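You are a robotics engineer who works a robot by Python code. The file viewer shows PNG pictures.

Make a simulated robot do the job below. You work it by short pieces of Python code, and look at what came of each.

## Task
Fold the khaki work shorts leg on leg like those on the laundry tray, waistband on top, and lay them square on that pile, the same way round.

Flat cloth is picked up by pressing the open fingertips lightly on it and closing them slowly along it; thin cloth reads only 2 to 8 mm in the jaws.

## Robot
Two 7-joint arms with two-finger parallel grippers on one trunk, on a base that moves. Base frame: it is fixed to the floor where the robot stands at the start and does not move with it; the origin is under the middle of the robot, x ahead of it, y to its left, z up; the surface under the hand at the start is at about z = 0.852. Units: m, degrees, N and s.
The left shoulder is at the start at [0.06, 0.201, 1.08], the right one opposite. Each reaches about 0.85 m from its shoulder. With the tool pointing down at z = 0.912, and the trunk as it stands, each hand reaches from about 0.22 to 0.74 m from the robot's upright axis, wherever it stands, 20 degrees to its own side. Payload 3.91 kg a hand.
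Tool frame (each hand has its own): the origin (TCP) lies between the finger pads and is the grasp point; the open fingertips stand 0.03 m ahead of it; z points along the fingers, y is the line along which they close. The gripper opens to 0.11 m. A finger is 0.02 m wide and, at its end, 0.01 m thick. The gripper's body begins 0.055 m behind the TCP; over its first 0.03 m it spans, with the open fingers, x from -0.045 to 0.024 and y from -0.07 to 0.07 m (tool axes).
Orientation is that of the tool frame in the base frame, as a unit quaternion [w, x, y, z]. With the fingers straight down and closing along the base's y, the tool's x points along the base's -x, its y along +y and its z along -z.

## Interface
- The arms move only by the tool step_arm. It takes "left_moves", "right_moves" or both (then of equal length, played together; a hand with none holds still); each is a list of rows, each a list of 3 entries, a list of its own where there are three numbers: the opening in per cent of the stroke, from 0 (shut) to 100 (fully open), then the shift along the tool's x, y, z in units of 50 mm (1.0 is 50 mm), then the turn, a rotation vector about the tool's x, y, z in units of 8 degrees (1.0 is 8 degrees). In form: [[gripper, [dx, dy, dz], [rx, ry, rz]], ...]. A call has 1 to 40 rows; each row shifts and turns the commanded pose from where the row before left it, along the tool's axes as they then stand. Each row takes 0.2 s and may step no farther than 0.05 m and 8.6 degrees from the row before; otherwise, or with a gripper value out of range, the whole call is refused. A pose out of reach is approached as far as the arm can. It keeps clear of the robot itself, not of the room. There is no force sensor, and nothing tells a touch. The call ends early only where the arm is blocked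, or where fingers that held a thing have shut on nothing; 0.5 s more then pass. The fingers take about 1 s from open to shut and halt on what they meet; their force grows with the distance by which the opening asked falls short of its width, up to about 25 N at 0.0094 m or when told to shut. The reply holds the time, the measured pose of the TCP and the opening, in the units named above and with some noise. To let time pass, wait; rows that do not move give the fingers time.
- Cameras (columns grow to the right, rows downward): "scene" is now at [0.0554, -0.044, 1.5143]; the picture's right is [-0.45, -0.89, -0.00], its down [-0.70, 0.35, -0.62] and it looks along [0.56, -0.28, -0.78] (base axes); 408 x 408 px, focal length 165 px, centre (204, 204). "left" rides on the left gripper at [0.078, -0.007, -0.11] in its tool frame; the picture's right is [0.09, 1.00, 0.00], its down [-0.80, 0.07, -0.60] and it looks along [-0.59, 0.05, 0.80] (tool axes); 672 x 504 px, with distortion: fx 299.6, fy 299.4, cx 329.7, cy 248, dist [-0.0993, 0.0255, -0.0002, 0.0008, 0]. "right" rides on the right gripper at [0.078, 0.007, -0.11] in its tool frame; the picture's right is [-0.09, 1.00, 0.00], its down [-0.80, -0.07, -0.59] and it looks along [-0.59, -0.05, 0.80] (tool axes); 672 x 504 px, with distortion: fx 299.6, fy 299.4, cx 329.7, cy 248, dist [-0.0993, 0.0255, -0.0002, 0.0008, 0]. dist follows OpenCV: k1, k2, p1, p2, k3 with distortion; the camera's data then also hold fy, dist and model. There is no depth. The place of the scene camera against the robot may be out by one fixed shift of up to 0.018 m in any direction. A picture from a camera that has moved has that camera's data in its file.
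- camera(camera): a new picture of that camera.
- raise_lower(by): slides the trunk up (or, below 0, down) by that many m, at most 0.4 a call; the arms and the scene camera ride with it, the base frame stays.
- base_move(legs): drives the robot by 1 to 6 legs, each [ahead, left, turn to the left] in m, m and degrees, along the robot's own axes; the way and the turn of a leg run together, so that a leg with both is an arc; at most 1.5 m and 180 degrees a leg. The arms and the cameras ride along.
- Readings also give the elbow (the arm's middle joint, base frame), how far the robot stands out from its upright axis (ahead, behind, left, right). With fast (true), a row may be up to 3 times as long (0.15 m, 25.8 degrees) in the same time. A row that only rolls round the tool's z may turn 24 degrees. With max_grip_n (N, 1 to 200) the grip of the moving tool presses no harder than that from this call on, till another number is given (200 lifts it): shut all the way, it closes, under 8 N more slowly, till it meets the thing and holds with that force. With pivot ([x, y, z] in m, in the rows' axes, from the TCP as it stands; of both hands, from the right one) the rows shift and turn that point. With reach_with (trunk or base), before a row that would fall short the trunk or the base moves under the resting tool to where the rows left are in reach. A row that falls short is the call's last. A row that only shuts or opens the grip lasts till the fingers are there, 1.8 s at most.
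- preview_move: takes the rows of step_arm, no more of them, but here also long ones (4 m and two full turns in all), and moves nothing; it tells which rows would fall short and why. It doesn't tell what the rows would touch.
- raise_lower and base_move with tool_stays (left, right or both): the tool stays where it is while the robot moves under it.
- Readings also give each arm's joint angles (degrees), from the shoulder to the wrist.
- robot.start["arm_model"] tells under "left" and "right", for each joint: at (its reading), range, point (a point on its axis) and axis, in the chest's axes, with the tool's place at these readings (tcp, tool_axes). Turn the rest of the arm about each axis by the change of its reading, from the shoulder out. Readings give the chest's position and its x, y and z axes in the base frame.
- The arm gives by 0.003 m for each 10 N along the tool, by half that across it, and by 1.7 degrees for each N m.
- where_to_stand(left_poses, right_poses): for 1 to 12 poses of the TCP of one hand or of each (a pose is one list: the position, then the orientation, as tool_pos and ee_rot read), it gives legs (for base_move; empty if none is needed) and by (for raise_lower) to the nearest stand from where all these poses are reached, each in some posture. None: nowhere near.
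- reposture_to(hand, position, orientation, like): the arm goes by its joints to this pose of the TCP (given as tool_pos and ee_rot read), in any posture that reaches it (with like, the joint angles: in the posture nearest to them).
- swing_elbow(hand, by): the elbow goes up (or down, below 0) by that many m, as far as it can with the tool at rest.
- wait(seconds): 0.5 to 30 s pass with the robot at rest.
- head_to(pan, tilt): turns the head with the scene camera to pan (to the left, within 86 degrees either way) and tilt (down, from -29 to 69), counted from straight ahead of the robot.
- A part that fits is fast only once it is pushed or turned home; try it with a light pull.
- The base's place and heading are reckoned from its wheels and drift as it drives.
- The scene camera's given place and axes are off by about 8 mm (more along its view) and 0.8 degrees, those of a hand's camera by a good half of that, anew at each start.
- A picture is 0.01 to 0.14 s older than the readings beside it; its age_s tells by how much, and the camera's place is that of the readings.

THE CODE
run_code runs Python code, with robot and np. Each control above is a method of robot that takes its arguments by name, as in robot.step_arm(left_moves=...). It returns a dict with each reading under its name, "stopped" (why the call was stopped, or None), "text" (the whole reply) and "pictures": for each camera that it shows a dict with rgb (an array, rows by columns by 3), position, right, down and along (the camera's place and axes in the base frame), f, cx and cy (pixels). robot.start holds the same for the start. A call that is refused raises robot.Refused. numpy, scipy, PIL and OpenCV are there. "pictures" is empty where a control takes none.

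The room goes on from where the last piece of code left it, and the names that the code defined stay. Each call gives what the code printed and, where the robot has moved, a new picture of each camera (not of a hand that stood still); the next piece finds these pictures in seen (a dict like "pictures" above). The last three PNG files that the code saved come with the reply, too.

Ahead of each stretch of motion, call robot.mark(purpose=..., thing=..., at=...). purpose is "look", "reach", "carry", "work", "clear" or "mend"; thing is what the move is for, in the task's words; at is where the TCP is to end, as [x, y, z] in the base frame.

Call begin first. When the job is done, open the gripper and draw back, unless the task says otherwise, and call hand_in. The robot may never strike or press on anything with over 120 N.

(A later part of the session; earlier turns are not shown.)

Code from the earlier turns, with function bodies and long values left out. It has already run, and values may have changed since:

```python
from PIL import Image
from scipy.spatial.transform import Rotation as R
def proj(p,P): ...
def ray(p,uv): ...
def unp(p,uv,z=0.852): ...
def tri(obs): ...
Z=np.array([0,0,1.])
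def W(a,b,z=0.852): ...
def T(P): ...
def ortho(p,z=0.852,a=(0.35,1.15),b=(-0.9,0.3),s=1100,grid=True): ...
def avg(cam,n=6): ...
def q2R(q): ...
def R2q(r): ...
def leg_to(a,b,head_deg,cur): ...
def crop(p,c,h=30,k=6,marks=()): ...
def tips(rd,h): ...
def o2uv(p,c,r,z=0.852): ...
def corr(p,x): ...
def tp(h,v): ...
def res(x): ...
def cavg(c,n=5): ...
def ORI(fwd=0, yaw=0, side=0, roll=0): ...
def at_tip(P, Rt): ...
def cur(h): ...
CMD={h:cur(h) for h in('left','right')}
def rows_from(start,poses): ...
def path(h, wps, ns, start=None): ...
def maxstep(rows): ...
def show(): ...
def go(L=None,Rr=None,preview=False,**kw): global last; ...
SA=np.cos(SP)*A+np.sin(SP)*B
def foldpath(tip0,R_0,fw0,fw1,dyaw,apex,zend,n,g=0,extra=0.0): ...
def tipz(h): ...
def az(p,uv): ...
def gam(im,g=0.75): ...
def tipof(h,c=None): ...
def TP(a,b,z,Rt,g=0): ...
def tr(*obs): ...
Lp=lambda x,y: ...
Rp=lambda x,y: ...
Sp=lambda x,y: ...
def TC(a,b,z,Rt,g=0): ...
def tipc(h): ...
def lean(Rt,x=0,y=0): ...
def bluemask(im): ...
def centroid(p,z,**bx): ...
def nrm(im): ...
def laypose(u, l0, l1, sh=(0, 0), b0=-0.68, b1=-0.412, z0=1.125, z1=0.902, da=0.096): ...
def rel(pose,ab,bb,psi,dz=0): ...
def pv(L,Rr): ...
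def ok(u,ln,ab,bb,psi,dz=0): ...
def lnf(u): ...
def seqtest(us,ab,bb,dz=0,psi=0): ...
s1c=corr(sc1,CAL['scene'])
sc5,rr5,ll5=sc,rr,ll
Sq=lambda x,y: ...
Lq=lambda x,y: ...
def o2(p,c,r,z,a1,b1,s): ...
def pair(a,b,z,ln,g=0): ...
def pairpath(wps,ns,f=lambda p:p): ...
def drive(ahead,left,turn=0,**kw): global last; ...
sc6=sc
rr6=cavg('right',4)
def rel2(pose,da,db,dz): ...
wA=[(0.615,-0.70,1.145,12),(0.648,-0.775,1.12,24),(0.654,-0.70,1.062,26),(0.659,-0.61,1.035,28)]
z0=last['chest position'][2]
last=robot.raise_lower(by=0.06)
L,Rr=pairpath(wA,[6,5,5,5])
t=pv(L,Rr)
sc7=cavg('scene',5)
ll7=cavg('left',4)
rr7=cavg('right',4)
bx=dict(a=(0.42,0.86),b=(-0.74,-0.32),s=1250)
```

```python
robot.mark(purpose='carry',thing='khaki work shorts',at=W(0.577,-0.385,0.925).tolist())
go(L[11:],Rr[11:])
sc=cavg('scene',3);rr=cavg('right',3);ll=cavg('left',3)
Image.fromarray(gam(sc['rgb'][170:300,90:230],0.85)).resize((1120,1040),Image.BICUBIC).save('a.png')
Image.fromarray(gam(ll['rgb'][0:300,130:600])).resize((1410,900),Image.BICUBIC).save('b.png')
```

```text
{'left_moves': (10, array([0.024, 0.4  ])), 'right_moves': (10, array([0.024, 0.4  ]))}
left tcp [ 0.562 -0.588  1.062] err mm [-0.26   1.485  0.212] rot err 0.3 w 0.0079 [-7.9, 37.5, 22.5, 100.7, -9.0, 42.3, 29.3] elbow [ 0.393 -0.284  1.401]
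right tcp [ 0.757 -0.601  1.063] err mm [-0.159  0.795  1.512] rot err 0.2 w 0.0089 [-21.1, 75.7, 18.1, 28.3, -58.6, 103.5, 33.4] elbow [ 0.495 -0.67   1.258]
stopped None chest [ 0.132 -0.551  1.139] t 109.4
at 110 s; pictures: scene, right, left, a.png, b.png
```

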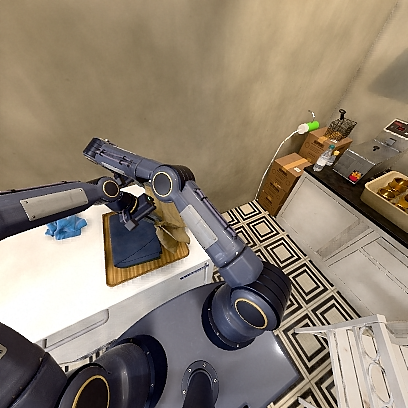

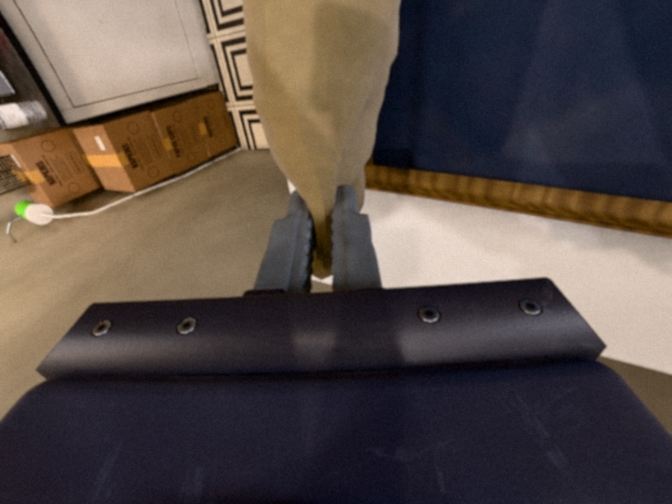

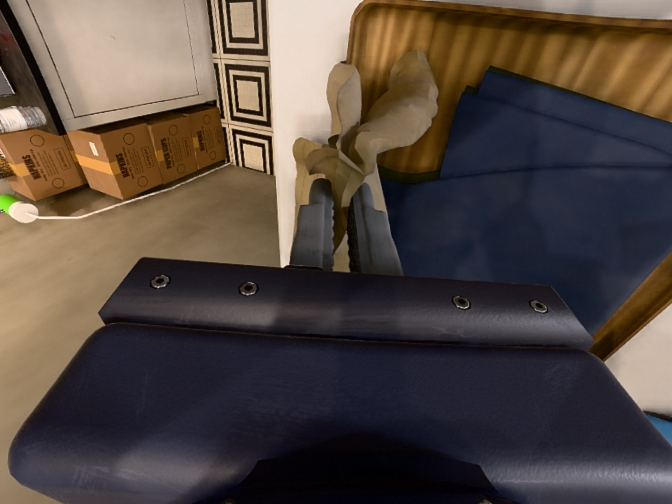

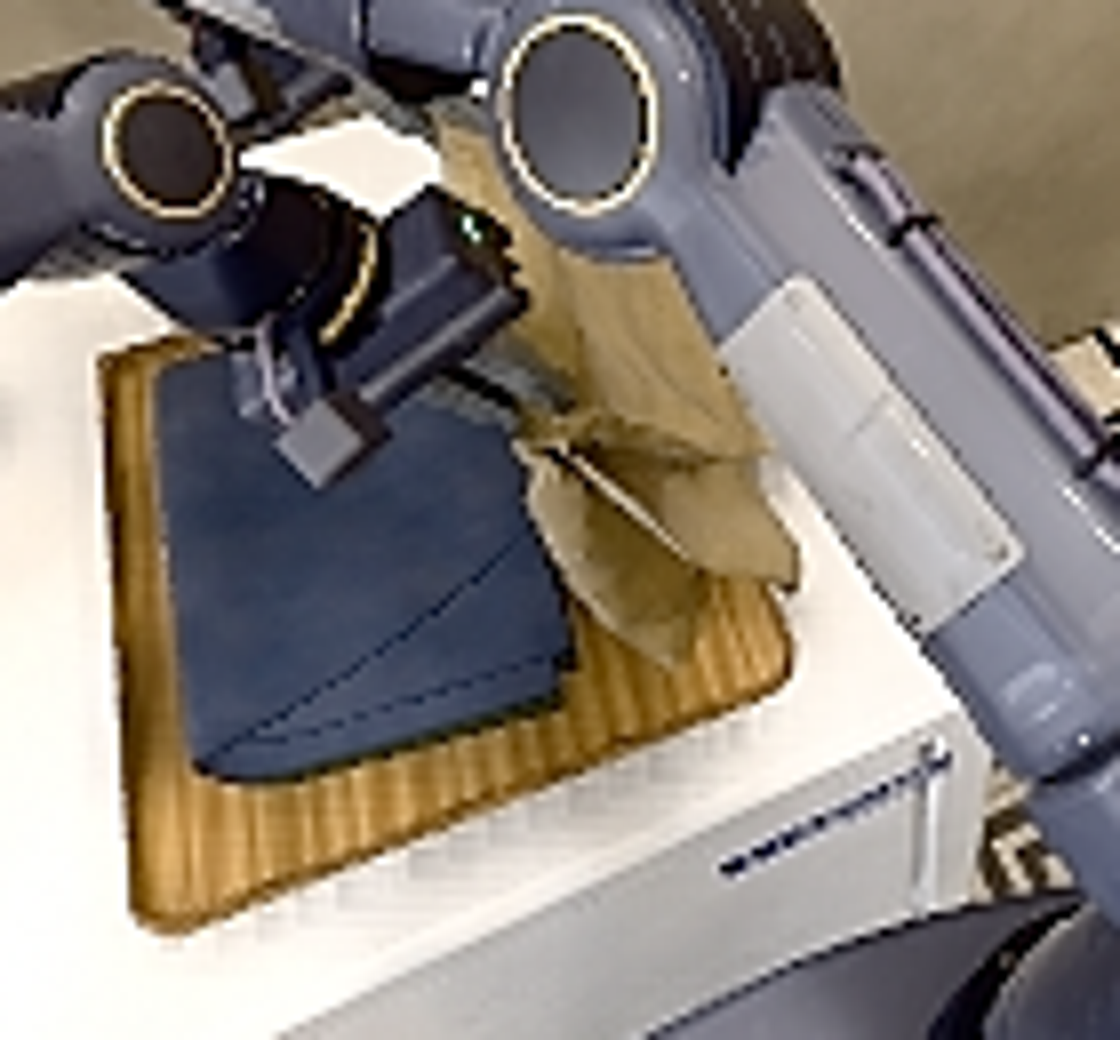

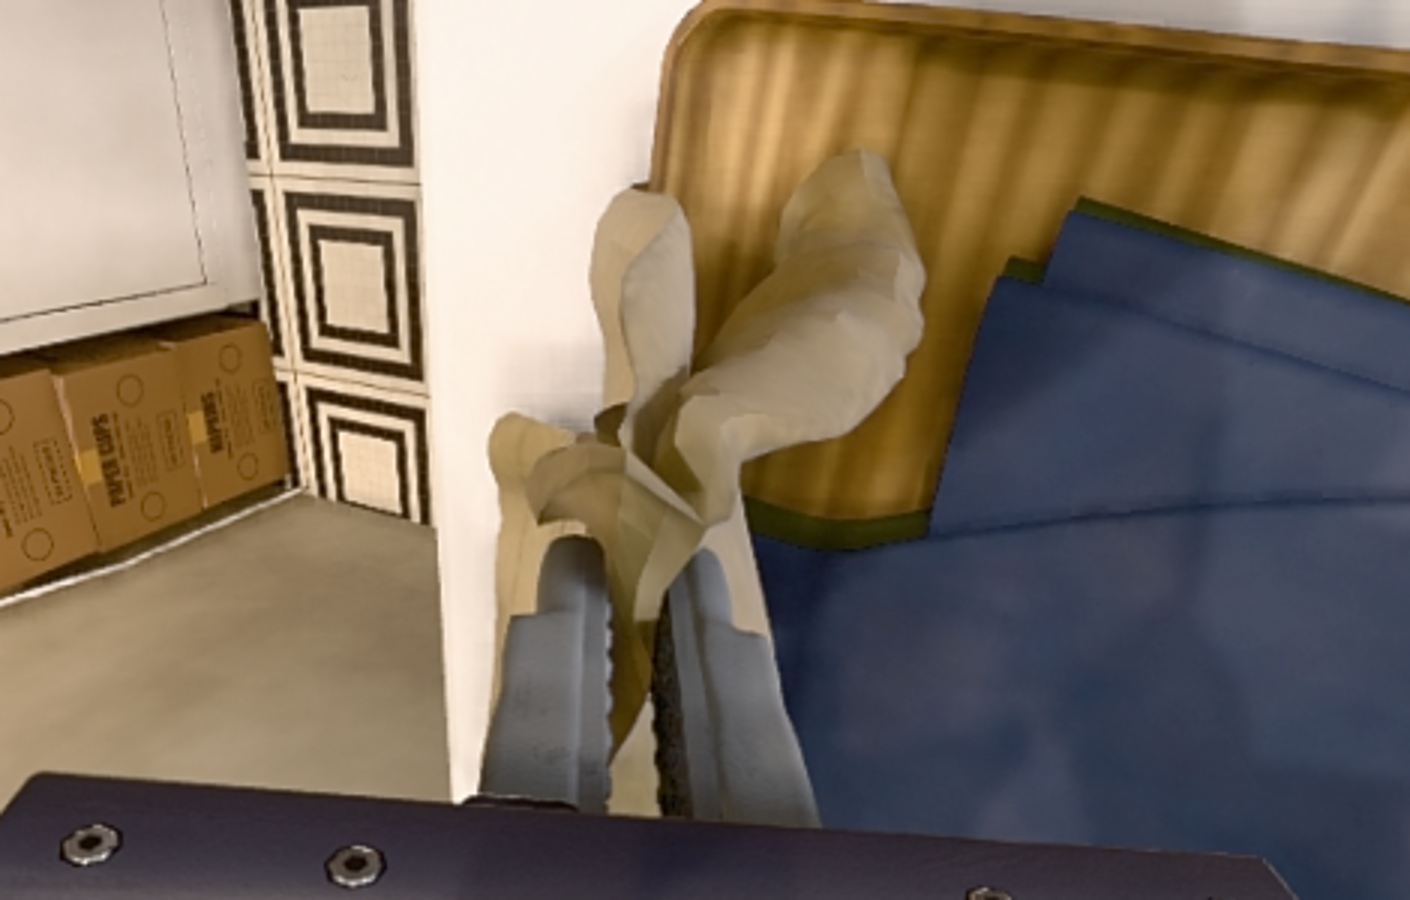

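```python
wC=[(0.664,-0.555,1.018,31),(0.669,-0.505,0.988,35),(0.674,-0.448,0.937,40),(0.677,-0.412,0.902,42)]
best=None
for da,db in[(0.010,0.205),(0.015,0.195)]:
    Lx,Rx=pairpath([(0.659,-0.61,1.035,28)]+wC,[6,3,3,4,4],lambda p:rel2(p,da,db,0))
    t=pv(Lx,Rx);print(da,db,t[:300])
    if t.startswith('every') and best is None: best=(da,db)
if best:
    drive(best[0],best[1],0,tool_stays='both')
    print(tipc('left'),tipc('right'))
```

```text
0.01 0.205 every row is in reach
0.015 0.195 every row is in reach
base [ 0.131 -0.453  0.   ] -22.1
left tcp [ 0.561 -0.59   1.062] err mm [-1.257 -0.319  0.712] rot err 0.4 w 0.0079 [-22.0, 46.2, 19.5, 91.4, -10.4, 41.3, 39.8] elbow [ 0.421 -0.259  1.391]
right tcp [ 0.756 -0.604  1.063] err mm [-1.821 -2.034  1.512] rot err 0.4 w 0.0089 [-10.1, 63.5, 19.0, 48.1, -59.9, 95.5, 34.3] elbow [ 0.49  -0.658  1.3  ]
stopped stopped in leg 1: the robot was blocked; the commanded pose is now the measured one chest [ 0.137 -0.455  1.14 ] t 115.3
[ 0.56  -0.604  1.036] [ 0.755 -0.618  1.037]
at 115 s; pictures: scene
```

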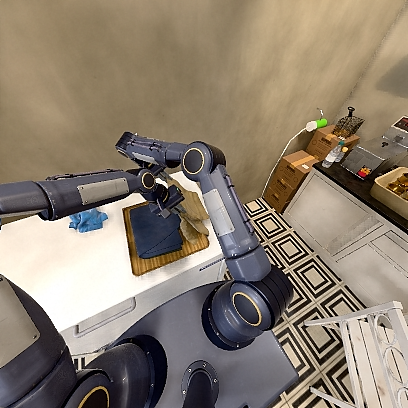

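```python
for h in CMD: CMD[h]=cur(h)
print(last['text'])
ll=cavg('left',3);sc=cavg('scene',3)
Image.fromarray(gam(ll['rgb'])).save('a.png')
def pair(a,b,z,ln,fw=0,g=0):
    Rt=R.from_rotvec(-SA*np.radians(ln))*ORI(fw,-3.5); mid=W(a,b,z)
    return [(g,mid+s*SA*0.0977-Rt.apply([0,0,0.03]),Rt) for s in(-1,1)]
for da,db,fw in[(-0.015,0.10,10),(-0.015,0.11,8),(-0.015,0.12,6),(-0.015,0.10,14)]:
    wC=[(0.664,-0.555,1.018,31,fw*.3),(0.669,-0.505,0.988,35,fw*.6),(0.674,-0.448,0.937,40,fw*.9),(0.677,-0.412,0.902,42,fw)]
    Lx,Rx=pairpath([(0.657,-0.611,1.036,28,0)]+wC,[5,3,3,4,4],lambda p:rel2(p,da,db,0))
    print(da,db,fw,pv(Lx,Rx)[:260])
```

```text
t: 115.3
left_tool_pos: [0.2991, -0.7575, 1.0622]
left_ee_rot: [-0.053, 0.215, 0.947, -0.233]
left_gripper_width: 0.0079
left_joint angles: [-22.0, 46.2, 19.5, 91.4, -10.4, 41.3, 39.8]
left_elbow: [0.293, -0.398, 1.391]
right_tool_pos: [0.4743, -0.843, 1.063]
right_ee_rot: [-0.052, 0.217, 0.946, -0.236]
right_gripper_width: 0.0089
right_joint angles: [-10.1, 63.5, 19.0, 48.1, -59.9, 95.5, 34.3]
right_elbow: [0.208, -0.794, 1.3]
trunk travel left (down, up): [-0.584, 0.006]
robot x, y, heading: [-0.0481, -0.4689, -22.1]
stands out: [0.68, 0.29, 0.29, 0.29]
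chest position: [-0.0437, -0.4727, 1.1396]
chest axes: [[0.9259, -0.3778, -0.0025], [0.3778, 0.9259, 0.0008], [0.0021, -0.0017, 1.0]]
head pan, tilt: [-27.0, 51.3]
stopped in leg 1: the robot was blocked; the commanded pose is now the measured one
-0.015 0.1 10 every row is in reach
-0.015 0.11 8 every row is in reach
-0.015 0.12 6 every row is in reach
-0.015 0.1 14 every row is in reach
at 116 s; pictures: scene, a.png
```

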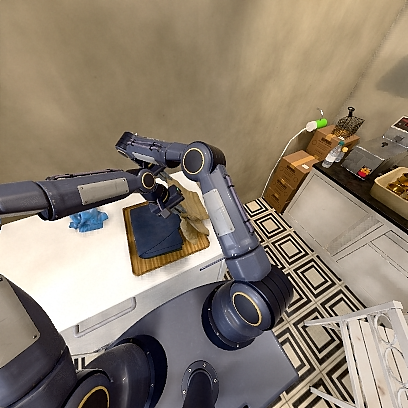

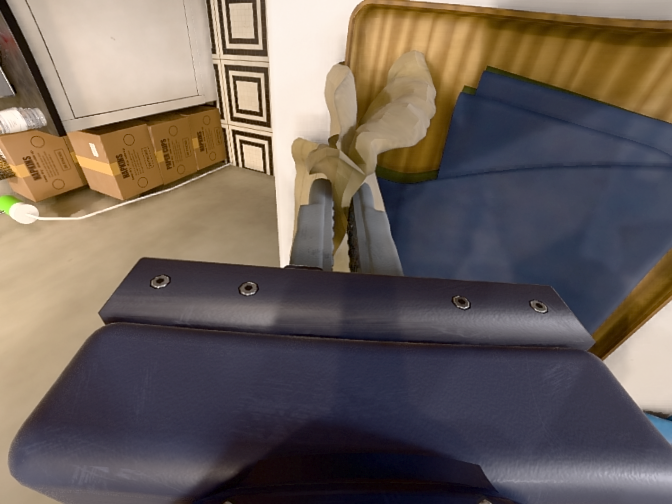

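```python
robot.mark(purpose='carry',thing='khaki work shorts',at=W(0.577,-0.385,0.925).tolist())
drive(-0.018,0.115,0,tool_stays='both')
print(tipc('left'),tipc('right'))
if not last['stopped']:
    fw=8
    wC=[(0.664,-0.555,1.018,31,fw*.3),(0.669,-0.505,0.988,35,fw*.6),(0.674,-0.455,0.942,40,fw*.9),(0.677,-0.425,0.908,42,fw)]
    L,Rr=pairpath(wC,[4,3,4,4]);print(pv(L+[pair(0.678,-0.408,0.90,42,fw)[0]],Rr+[pair(0.678,-0.408,0.90,42,fw)[1]]))
```

```text
base [ 0.116 -0.337  0.   ] -22.2
left tcp [ 0.561 -0.591  1.062] err mm [-0.274 -1.189 -0.5  ] rot err 0.2 w 0.0079 [-34.6, 60.8, 16.8, 68.7, -10.8, 47.9, 46.2] elbow [ 0.42  -0.24   1.352]
right tcp [ 0.755 -0.606  1.062] err mm [-0.736 -1.915 -0.6  ] rot err 0.1 w 0.0089 [-0.5, 59.1, 16.1, 48.5, -60.4, 89.8, 23.8] elbow [ 0.464 -0.6    1.304]
stopped None chest [ 0.119 -0.34   1.139] t 119.0
[ 0.56  -0.605  1.035] [ 0.754 -0.62   1.036]
every row is in reach
at 119 s; pictures: scene
```

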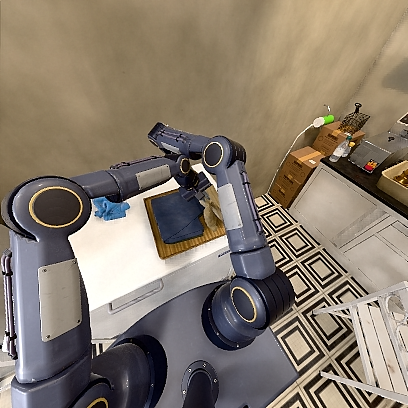

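```python
go(L,Rr)
print(tipc('left'),tipc('right'))
sc=cavg('scene',4);rr=cavg('right',3);ll=cavg('left',3)
sc8,rr8,ll8=sc,rr,ll
bx=dict(a=(0.42,0.86),b=(-0.74,-0.32),s=1700)
Image.fromarray(np.hstack([gam(ortho(p,z=0.892,**bx),0.85) for p in (sc,ll)])).save('a.png')
Image.fromarray(gam(sc['rgb'][160:290,120:250],0.85)).resize((1040,1040),Image.BICUBIC).save('b.png')
```

```text
{'left_moves': (15, array([0.021, 1.555])), 'right_moves': (15, array([0.021, 1.555]))}
left tcp [ 0.576 -0.399  0.93 ] err mm [-0.043 -0.167 -0.177] rot err 0.3 w 0.0077 [7.4, 59.4, 28.1, 104.1, -13.2, 11.1, 17.2] elbow [ 0.466 -0.045  1.289]
right tcp [ 0.771 -0.411  0.929] err mm [-0.222 -0.432 -1.177] rot err 0.1 w 0.0083 [-20.6, 91.8, 7.7, 24.4, -66.5, 92.2, 36.6] elbow [ 0.492 -0.427  1.171]
stopped None chest [ 0.119 -0.338  1.14 ] t 122.7
[ 0.579 -0.419  0.908] [ 0.774 -0.431  0.907]
at 123 s; pictures: scene, right, left, a.png, b.png
```

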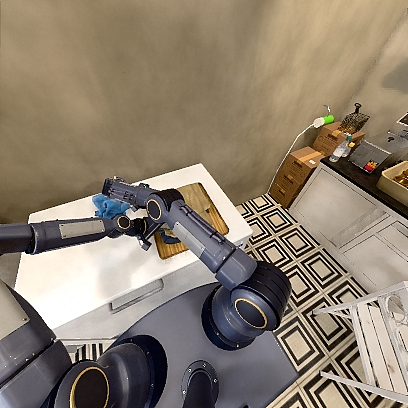

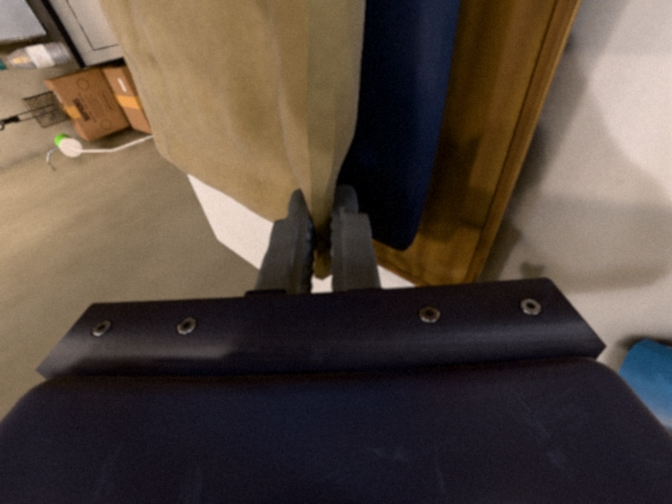

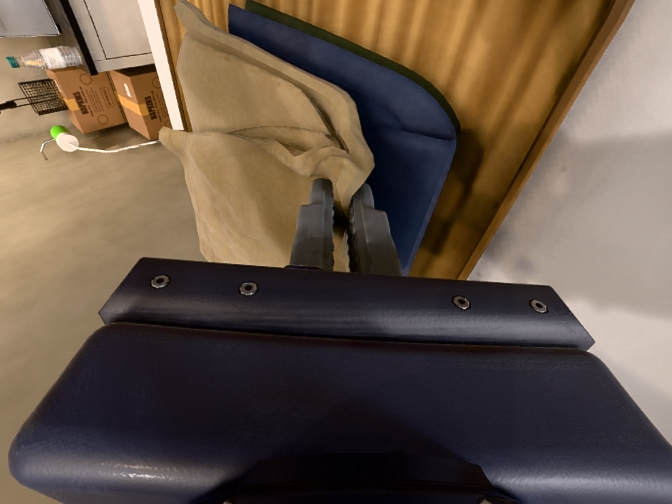

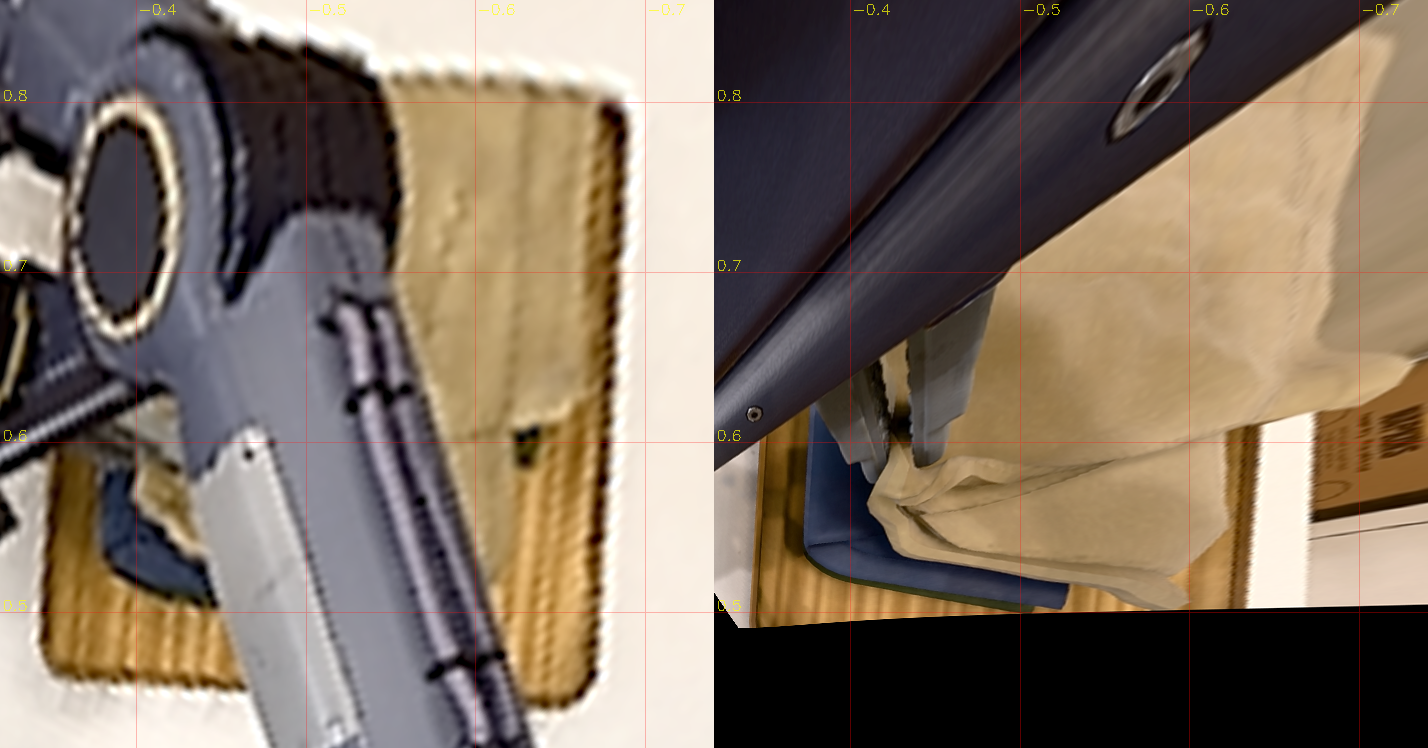

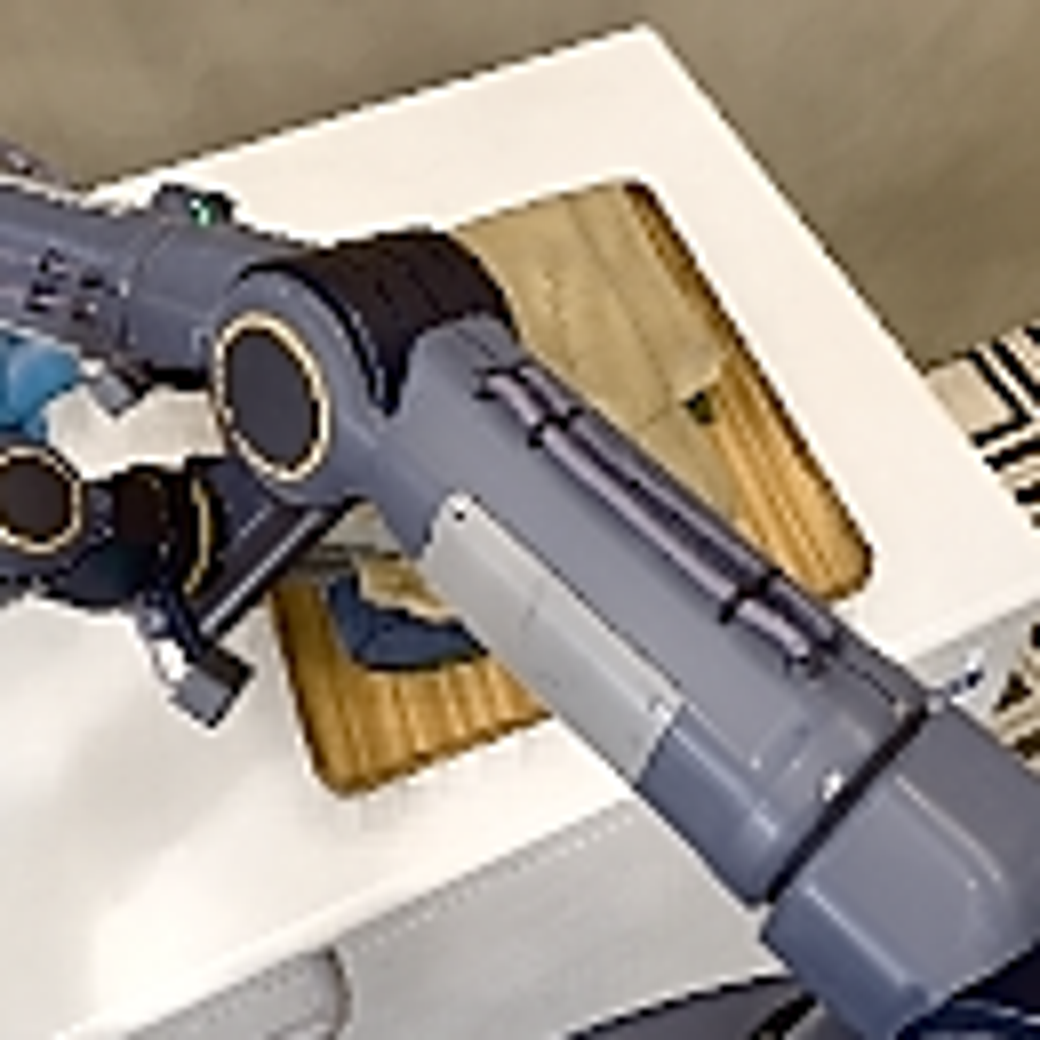

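```python
L,Rr=pairpath([(0.666,-0.406,0.899,43,9)],[3])
P=[pair(0.666,-0.407,0.901,43,9,22),pair(0.666,-0.392,0.903,42,10,22),pair(0.665,-0.374,0.907,40,12,24),pair(0.66,-0.36,0.925,35,13,26),pair(0.65,-0.35,0.96,28,12,28),pair(0.64,-0.345,0.995,21,10,30)]
L2=[p[0] for p in P];R2=[p[1] for p in P]
t=pv(L+L2,Rr+R2);print(t)
if t.startswith('every'):
    go(L,Rr)
    sc=cavg('scene',3)
    Image.fromarray(gam(ortho(sc,z=0.895,**bx),0.85)).save('a.png')
```

```text
every row is in reach
{'left_moves': (3, array([0.008, 0.471])), 'right_moves': (3, array([0.008, 0.471]))}
left tcp [ 0.566 -0.379  0.92 ] err mm [ 0.727  0.082 -0.67 ] rot err 0.4 w 0.0078 [12.4, 59.6, 29.4, 107.9, -14.5, 8.0, 14.5] elbow [ 0.463 -0.022  1.279]
right tcp [ 0.761 -0.392  0.92 ] err mm [ 0.53  -0.405 -0.67 ] rot err 0.3 w 0.0084 [-22.5, 92.9, 7.4, 25.6, -66.5, 92.3, 39.4] elbow [ 0.487 -0.416  1.168]
stopped None chest [ 0.119 -0.338  1.14 ] t 123.8
at 124 s; pictures: scene, right, left, a.png
```

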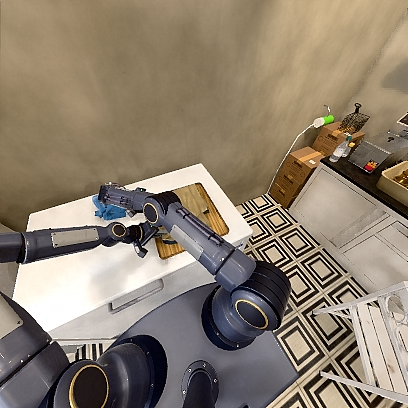

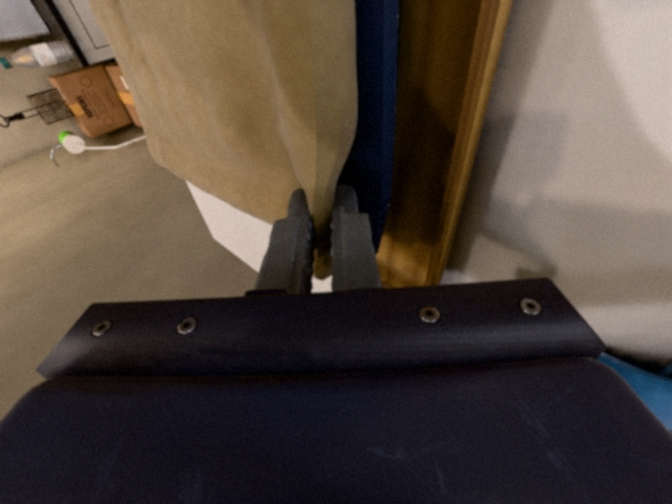

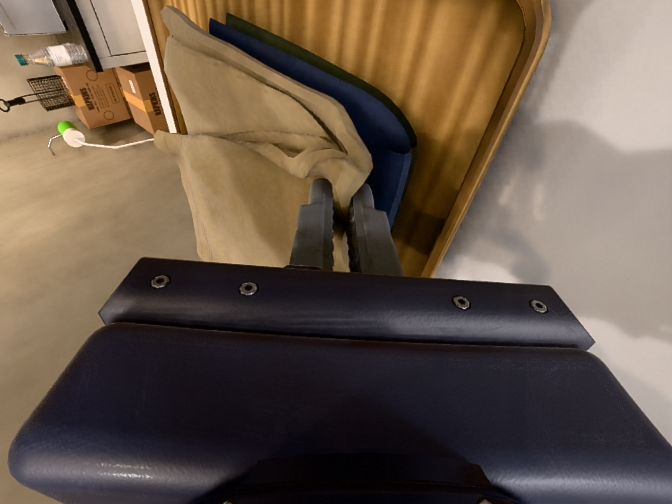

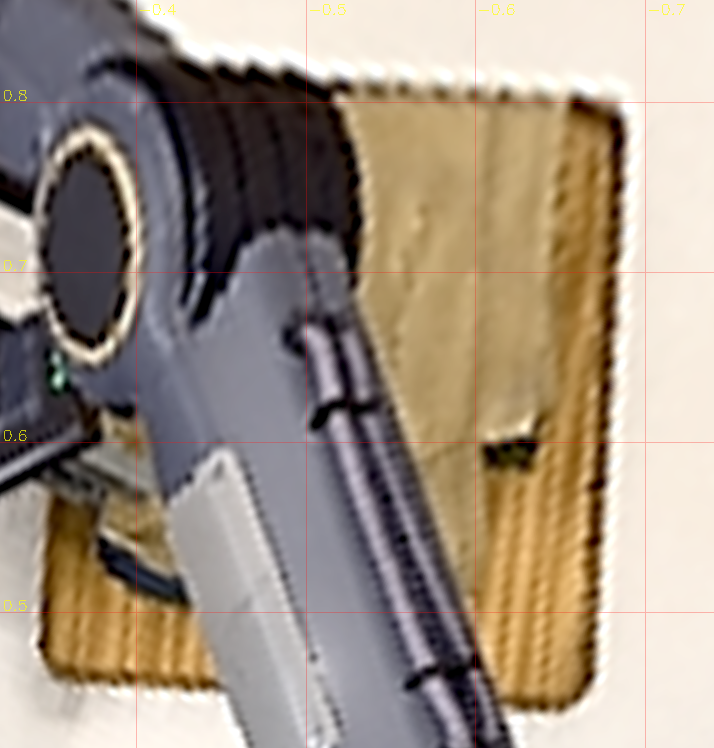

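```python
robot.mark(purpose='clear',thing='khaki work shorts',at=L2[-1][1].tolist())
L2.insert(0,pair(0.666,-0.406,0.899,43,9,22)[0]);R2.insert(0,pair(0.666,-0.406,0.899,43,9,22)[1])
go(L2,R2)
sc=cavg('scene',4);rr=cavg('right',3);ll=cavg('left',3)
sc9,rr9,ll9=sc,rr,ll
Image.fromarray(np.hstack([gam(ortho(p,z=0.897,**bx),0.85) for p in (ll,rr)])).save('a.png')
Image.fromarray(gam(ll['rgb'][0:300,80:500])).resize((1260,900),Image.BICUBIC).save('b.png')
```

```text
{'left_moves': (7, array([0.039, 7.28 ])), 'right_moves': (7, array([0.039, 7.28 ]))}
left tcp [ 0.538 -0.329  1.022] err mm [ 0.393 -0.524 -0.582] rot err 0.3 w 0.0328 [-16.2, 32.1, 7.2, 114.2, -13.5, 25.4, 30.8] elbow [ 0.35  -0.087  1.426]
right tcp [ 0.733 -0.34   1.022] err mm [-0.178 -0.084 -0.782] rot err 0.3 w 0.0334 [-21.3, 71.3, 19.5, 47.1, -58.9, 85.5, 47.5] elbow [ 0.473 -0.47   1.281]
stopped None chest [ 0.119 -0.338  1.139] t 131.7
at 132 s; pictures: scene, right, left, a.png, b.png
```

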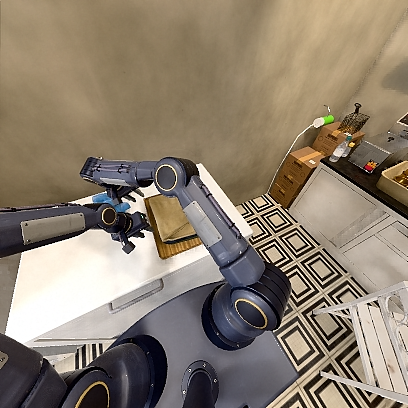

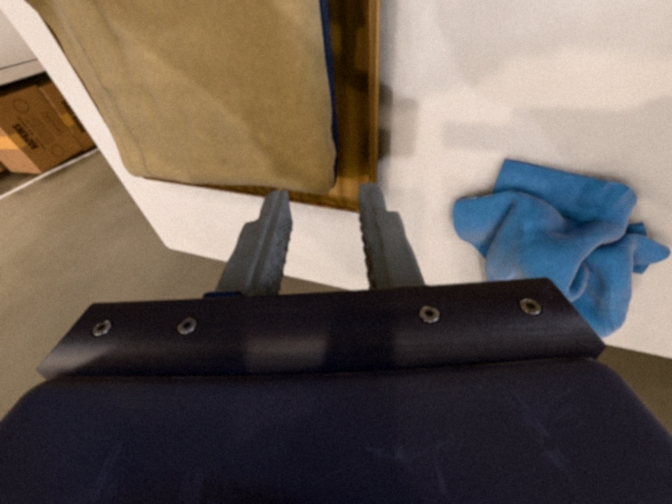

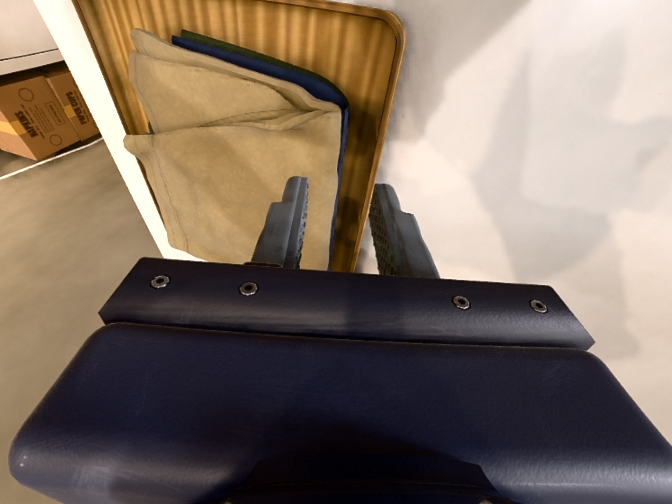

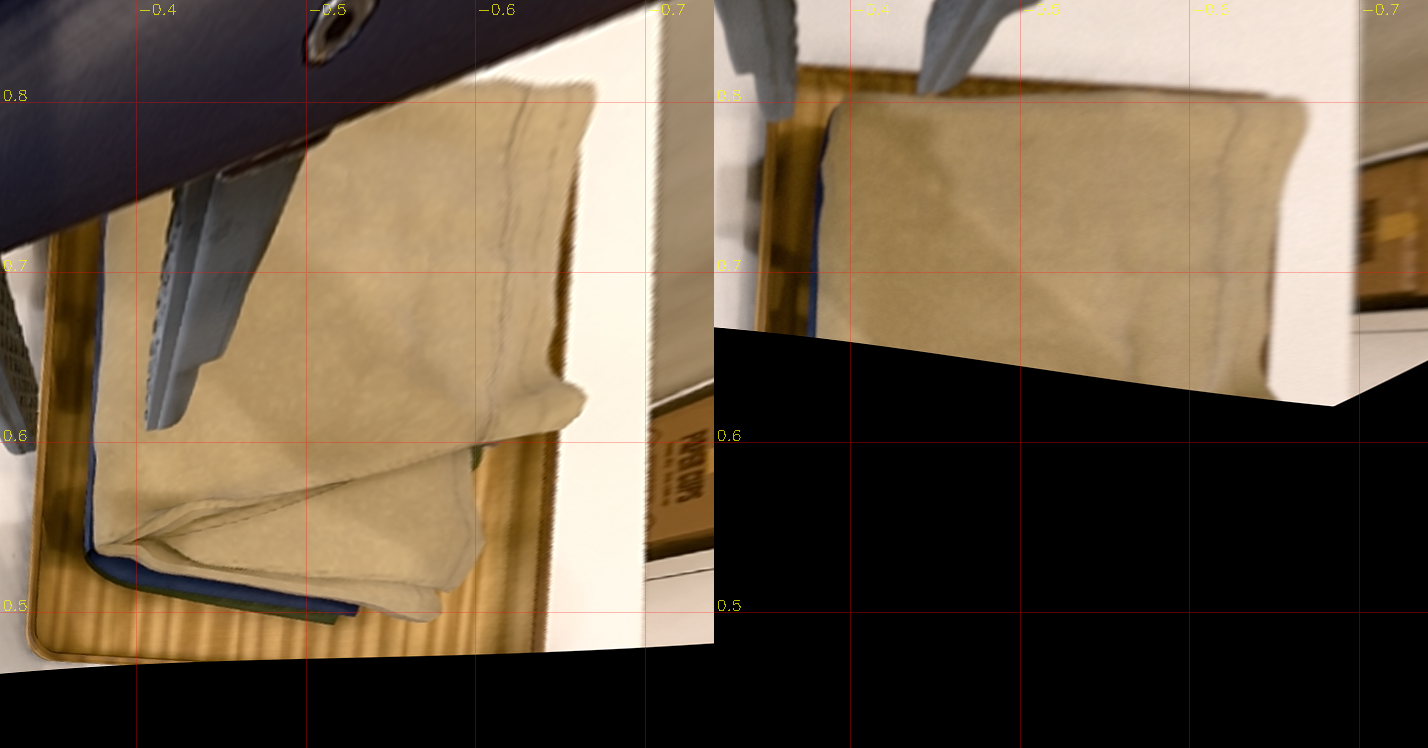

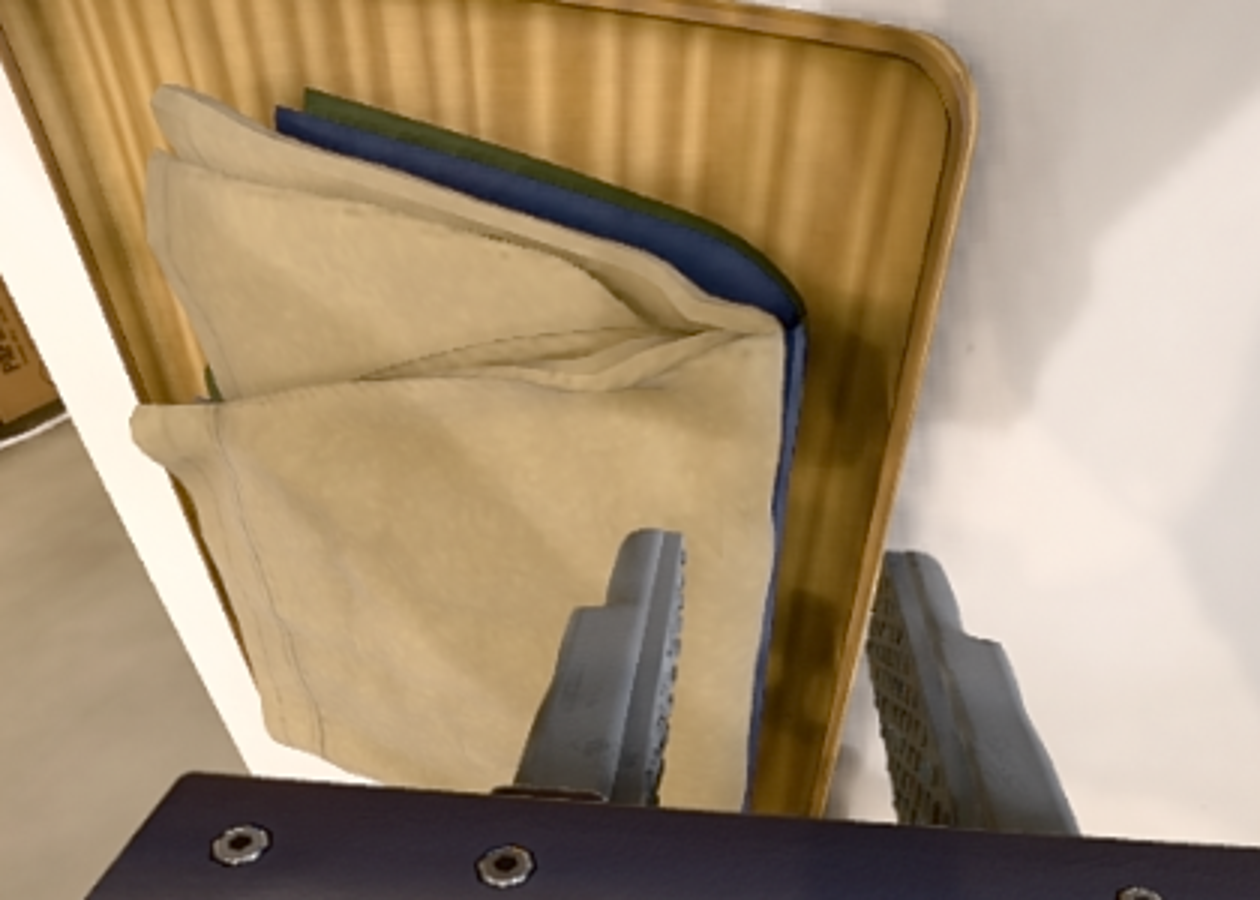

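```python
tb=dict(a=(0.72,1.02),b=(-0.34,-0.06),s=1600)
for p in (sc6,sc7,rr6): print(centroid(p,0.88,**tb))
Rt1=ORI(28,3)
L=path('left',[TC(0.60,-0.24,1.02,ORI(14,0,-8),45),TC(0.835,-0.197,0.975,Rt1,55)],[5,8])
Rr=path('right',[TC(0.70,-0.52,1.04,ORI(8,0,-8),40),TC(0.50,-0.77,1.08,ORI(0,0),60)],[5,8])
t=pv(L,Rr);print(t)
if t.startswith('every'):
    robot.mark(purpose='reach',thing='blue cloth, to put it back in its place',at=W(0.865,-0.2,0.92).tolist())
    go(L,Rr)
    sc=cavg('scene',4);ll=cavg('left',3);rr=cavg('right',3);scA,llA,rrA=sc,ll,rr
    Image.fromarray(np.hstack([gam(ortho(p,z=0.89,**tb),0.8) for p in (ll,rr6,sc7)])).save('a.png')
    Image.fromarray(np.hstack([gam(ortho(p,z=0.897,**bx),0.85) for p in (sc,rr)])).save('b.png')
```

```text
(array([ 0.871, -0.188]), np.float64(0.0229453125))
(array([ 0.871, -0.188]), np.float64(0.022804296875))
(array([ 0.879, -0.186]), np.float64(0.02063359375))
every row is in reach
{'left_moves': (13, array([0.04 , 2.858])), 'right_moves': (13, array([0.045, 2.696]))}
left tcp [ 0.823 -0.199  1.001] err mm [ 1.796 -1.468 -0.188] rot err 0.5 w 0.0611 [-10.9, 57.7, -6.5, 63.4, -30.4, 36.7, 27.6] elbow [ 0.457 -0.128  1.327]
right tcp [ 0.499 -0.769  1.109] err mm [-0.745  0.923 -0.8  ] rot err 0.2 w 0.0663 [48.6, 10.9, 27.4, 96.9, -25.7, 67.4, -13.6] elbow [ 0.216 -0.699  1.434]
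stopped None chest [ 0.118 -0.34   1.139] t 135.7
at 136 s; pictures: scene, right, left, a.png, b.png
```

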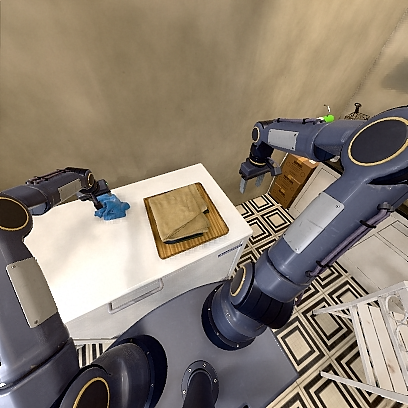

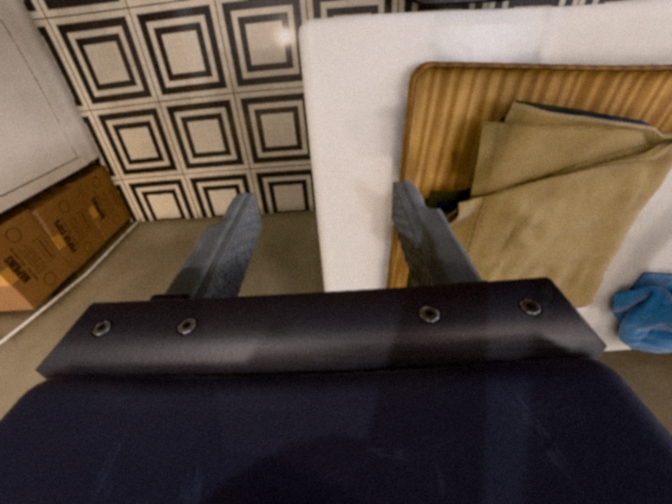

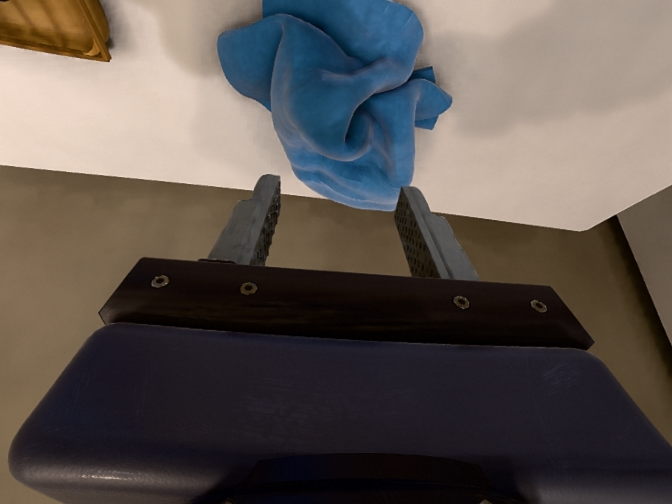

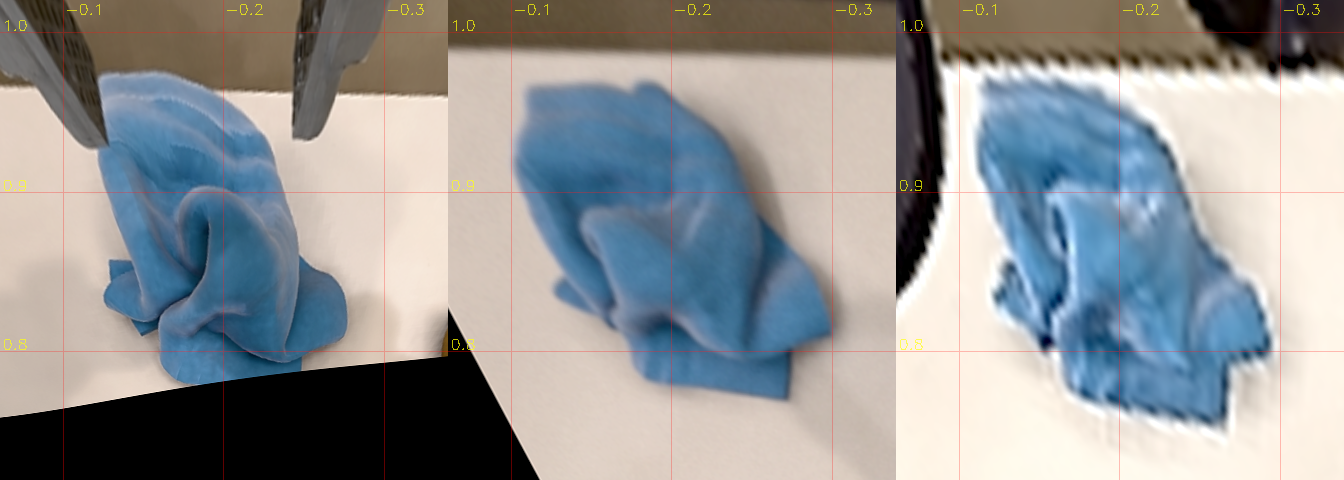

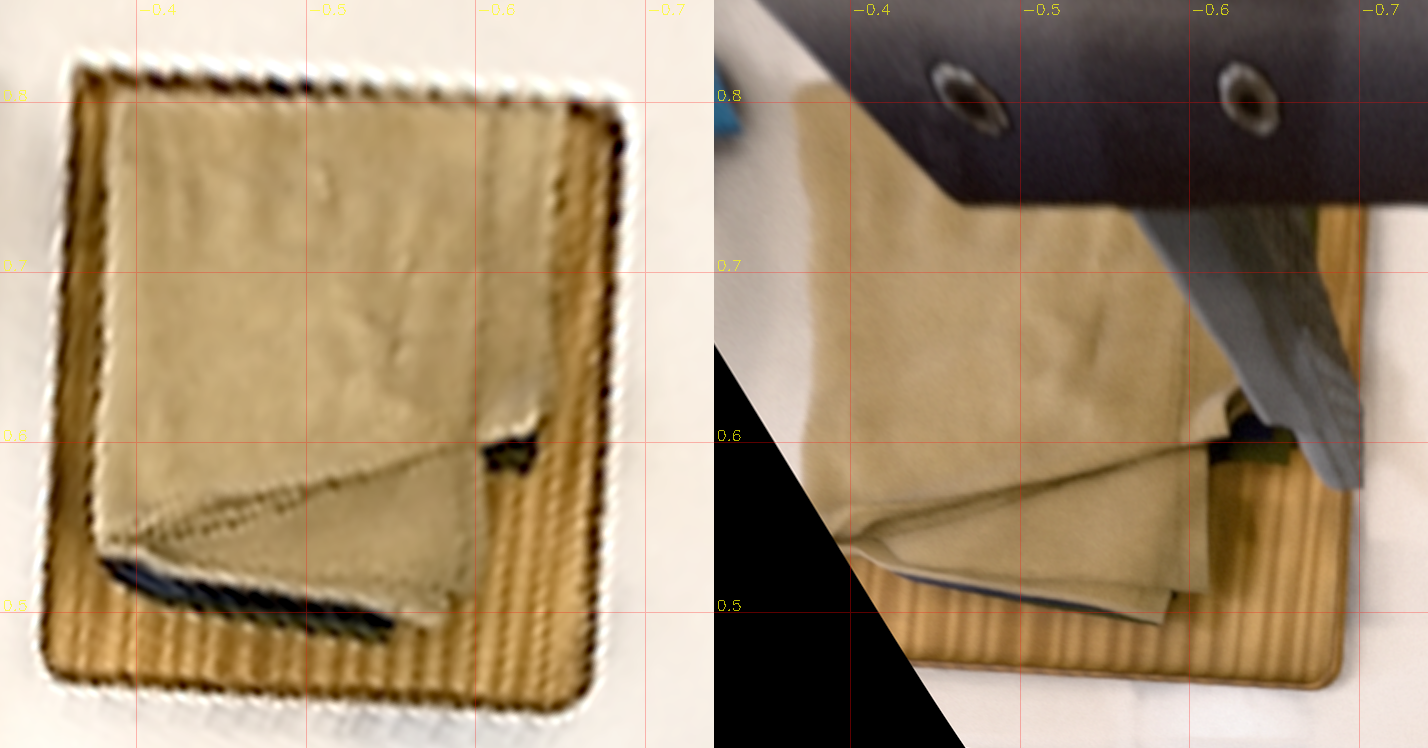

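```python
Rt2=ORI(24,3)
L=path('left',[TC(0.853,-0.195,0.93,ORI(26,3),80),TC(0.868,-0.195,0.877,Rt2,80)],[3,3])+[TC(0.868,-0.195,0.877,Rt2,0)]
Lc=None
go(L,None)
if last['left_gripper_width']>0.002:
    L=path('left',[TC(0.855,-0.2,0.95,Rt2),TC(0.76,-0.27,1.06,ORI(22,2)),TC(0.60,-0.44,1.08,ORI(14,0)),TC(0.522,-0.505,1.04,ORI(12,-2))],[3,5,6,4])
    t=robot.preview_move(left_moves=rows_from(CMD['left'],L+[TC(0.518,-0.505,0.91,ORI(12,-2))]))['text'];print(t)
    if t.startswith('every'):
        robot.mark(purpose='carry',thing='blue cloth, to put it back in its place',at=W(0.512,-0.505,0.94).tolist())
        go(L,None)
sc=cavg('scene',3);ll=cavg('left',3);rr=cavg('right',3)
Image.fromarray(gam(sc['rgb'][160:290,120:250],0.85)).resize((1040,1040),Image.BICUBIC).save('b.png')
```

```text
{'left_moves': (7, array([0.019, 0.667]))}
left tcp [ 0.857 -0.198  0.904] err mm [ 1.266 -2.091  0.094] rot err 0.4 w 0.0108 [-5.3, 74.3, -4.0, 45.4, -27.9, 40.1, 22.1] elbow [ 0.501 -0.136  1.235]
right tcp [ 0.499 -0.769  1.109] err mm [-0.763  0.7   -0.8  ] rot err 0.2 w 0.0663 [48.6, 10.9, 27.4, 96.9, -25.7, 67.4, -13.6] elbow [ 0.216 -0.699  1.434]
stopped None chest [ 0.118 -0.34   1.139] t 141.4
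every row is in reach
{'left_moves': (18, array([0.043, 1.374]))}
left tcp [ 0.516 -0.505  1.07 ] err mm [-0.211 -0.586  0.956] rot err 0.3 w 0.0106 [-52.4, 50.5, 0.1, 83.2, -25.7, 57.4, 64.5] elbow [ 0.336 -0.259  1.413]
right tcp [ 0.499 -0.769  1.109] err mm [-1.208  0.736 -0.6  ] rot err 0.2 w 0.0663 [48.5, 10.9, 27.4, 97.0, -25.9, 67.3, -13.4] elbow [ 0.216 -0.7    1.435]
stopped None chest [ 0.118 -0.34   1.14 ] t 145.6
at 146 s; pictures: scene, left, b.png
```

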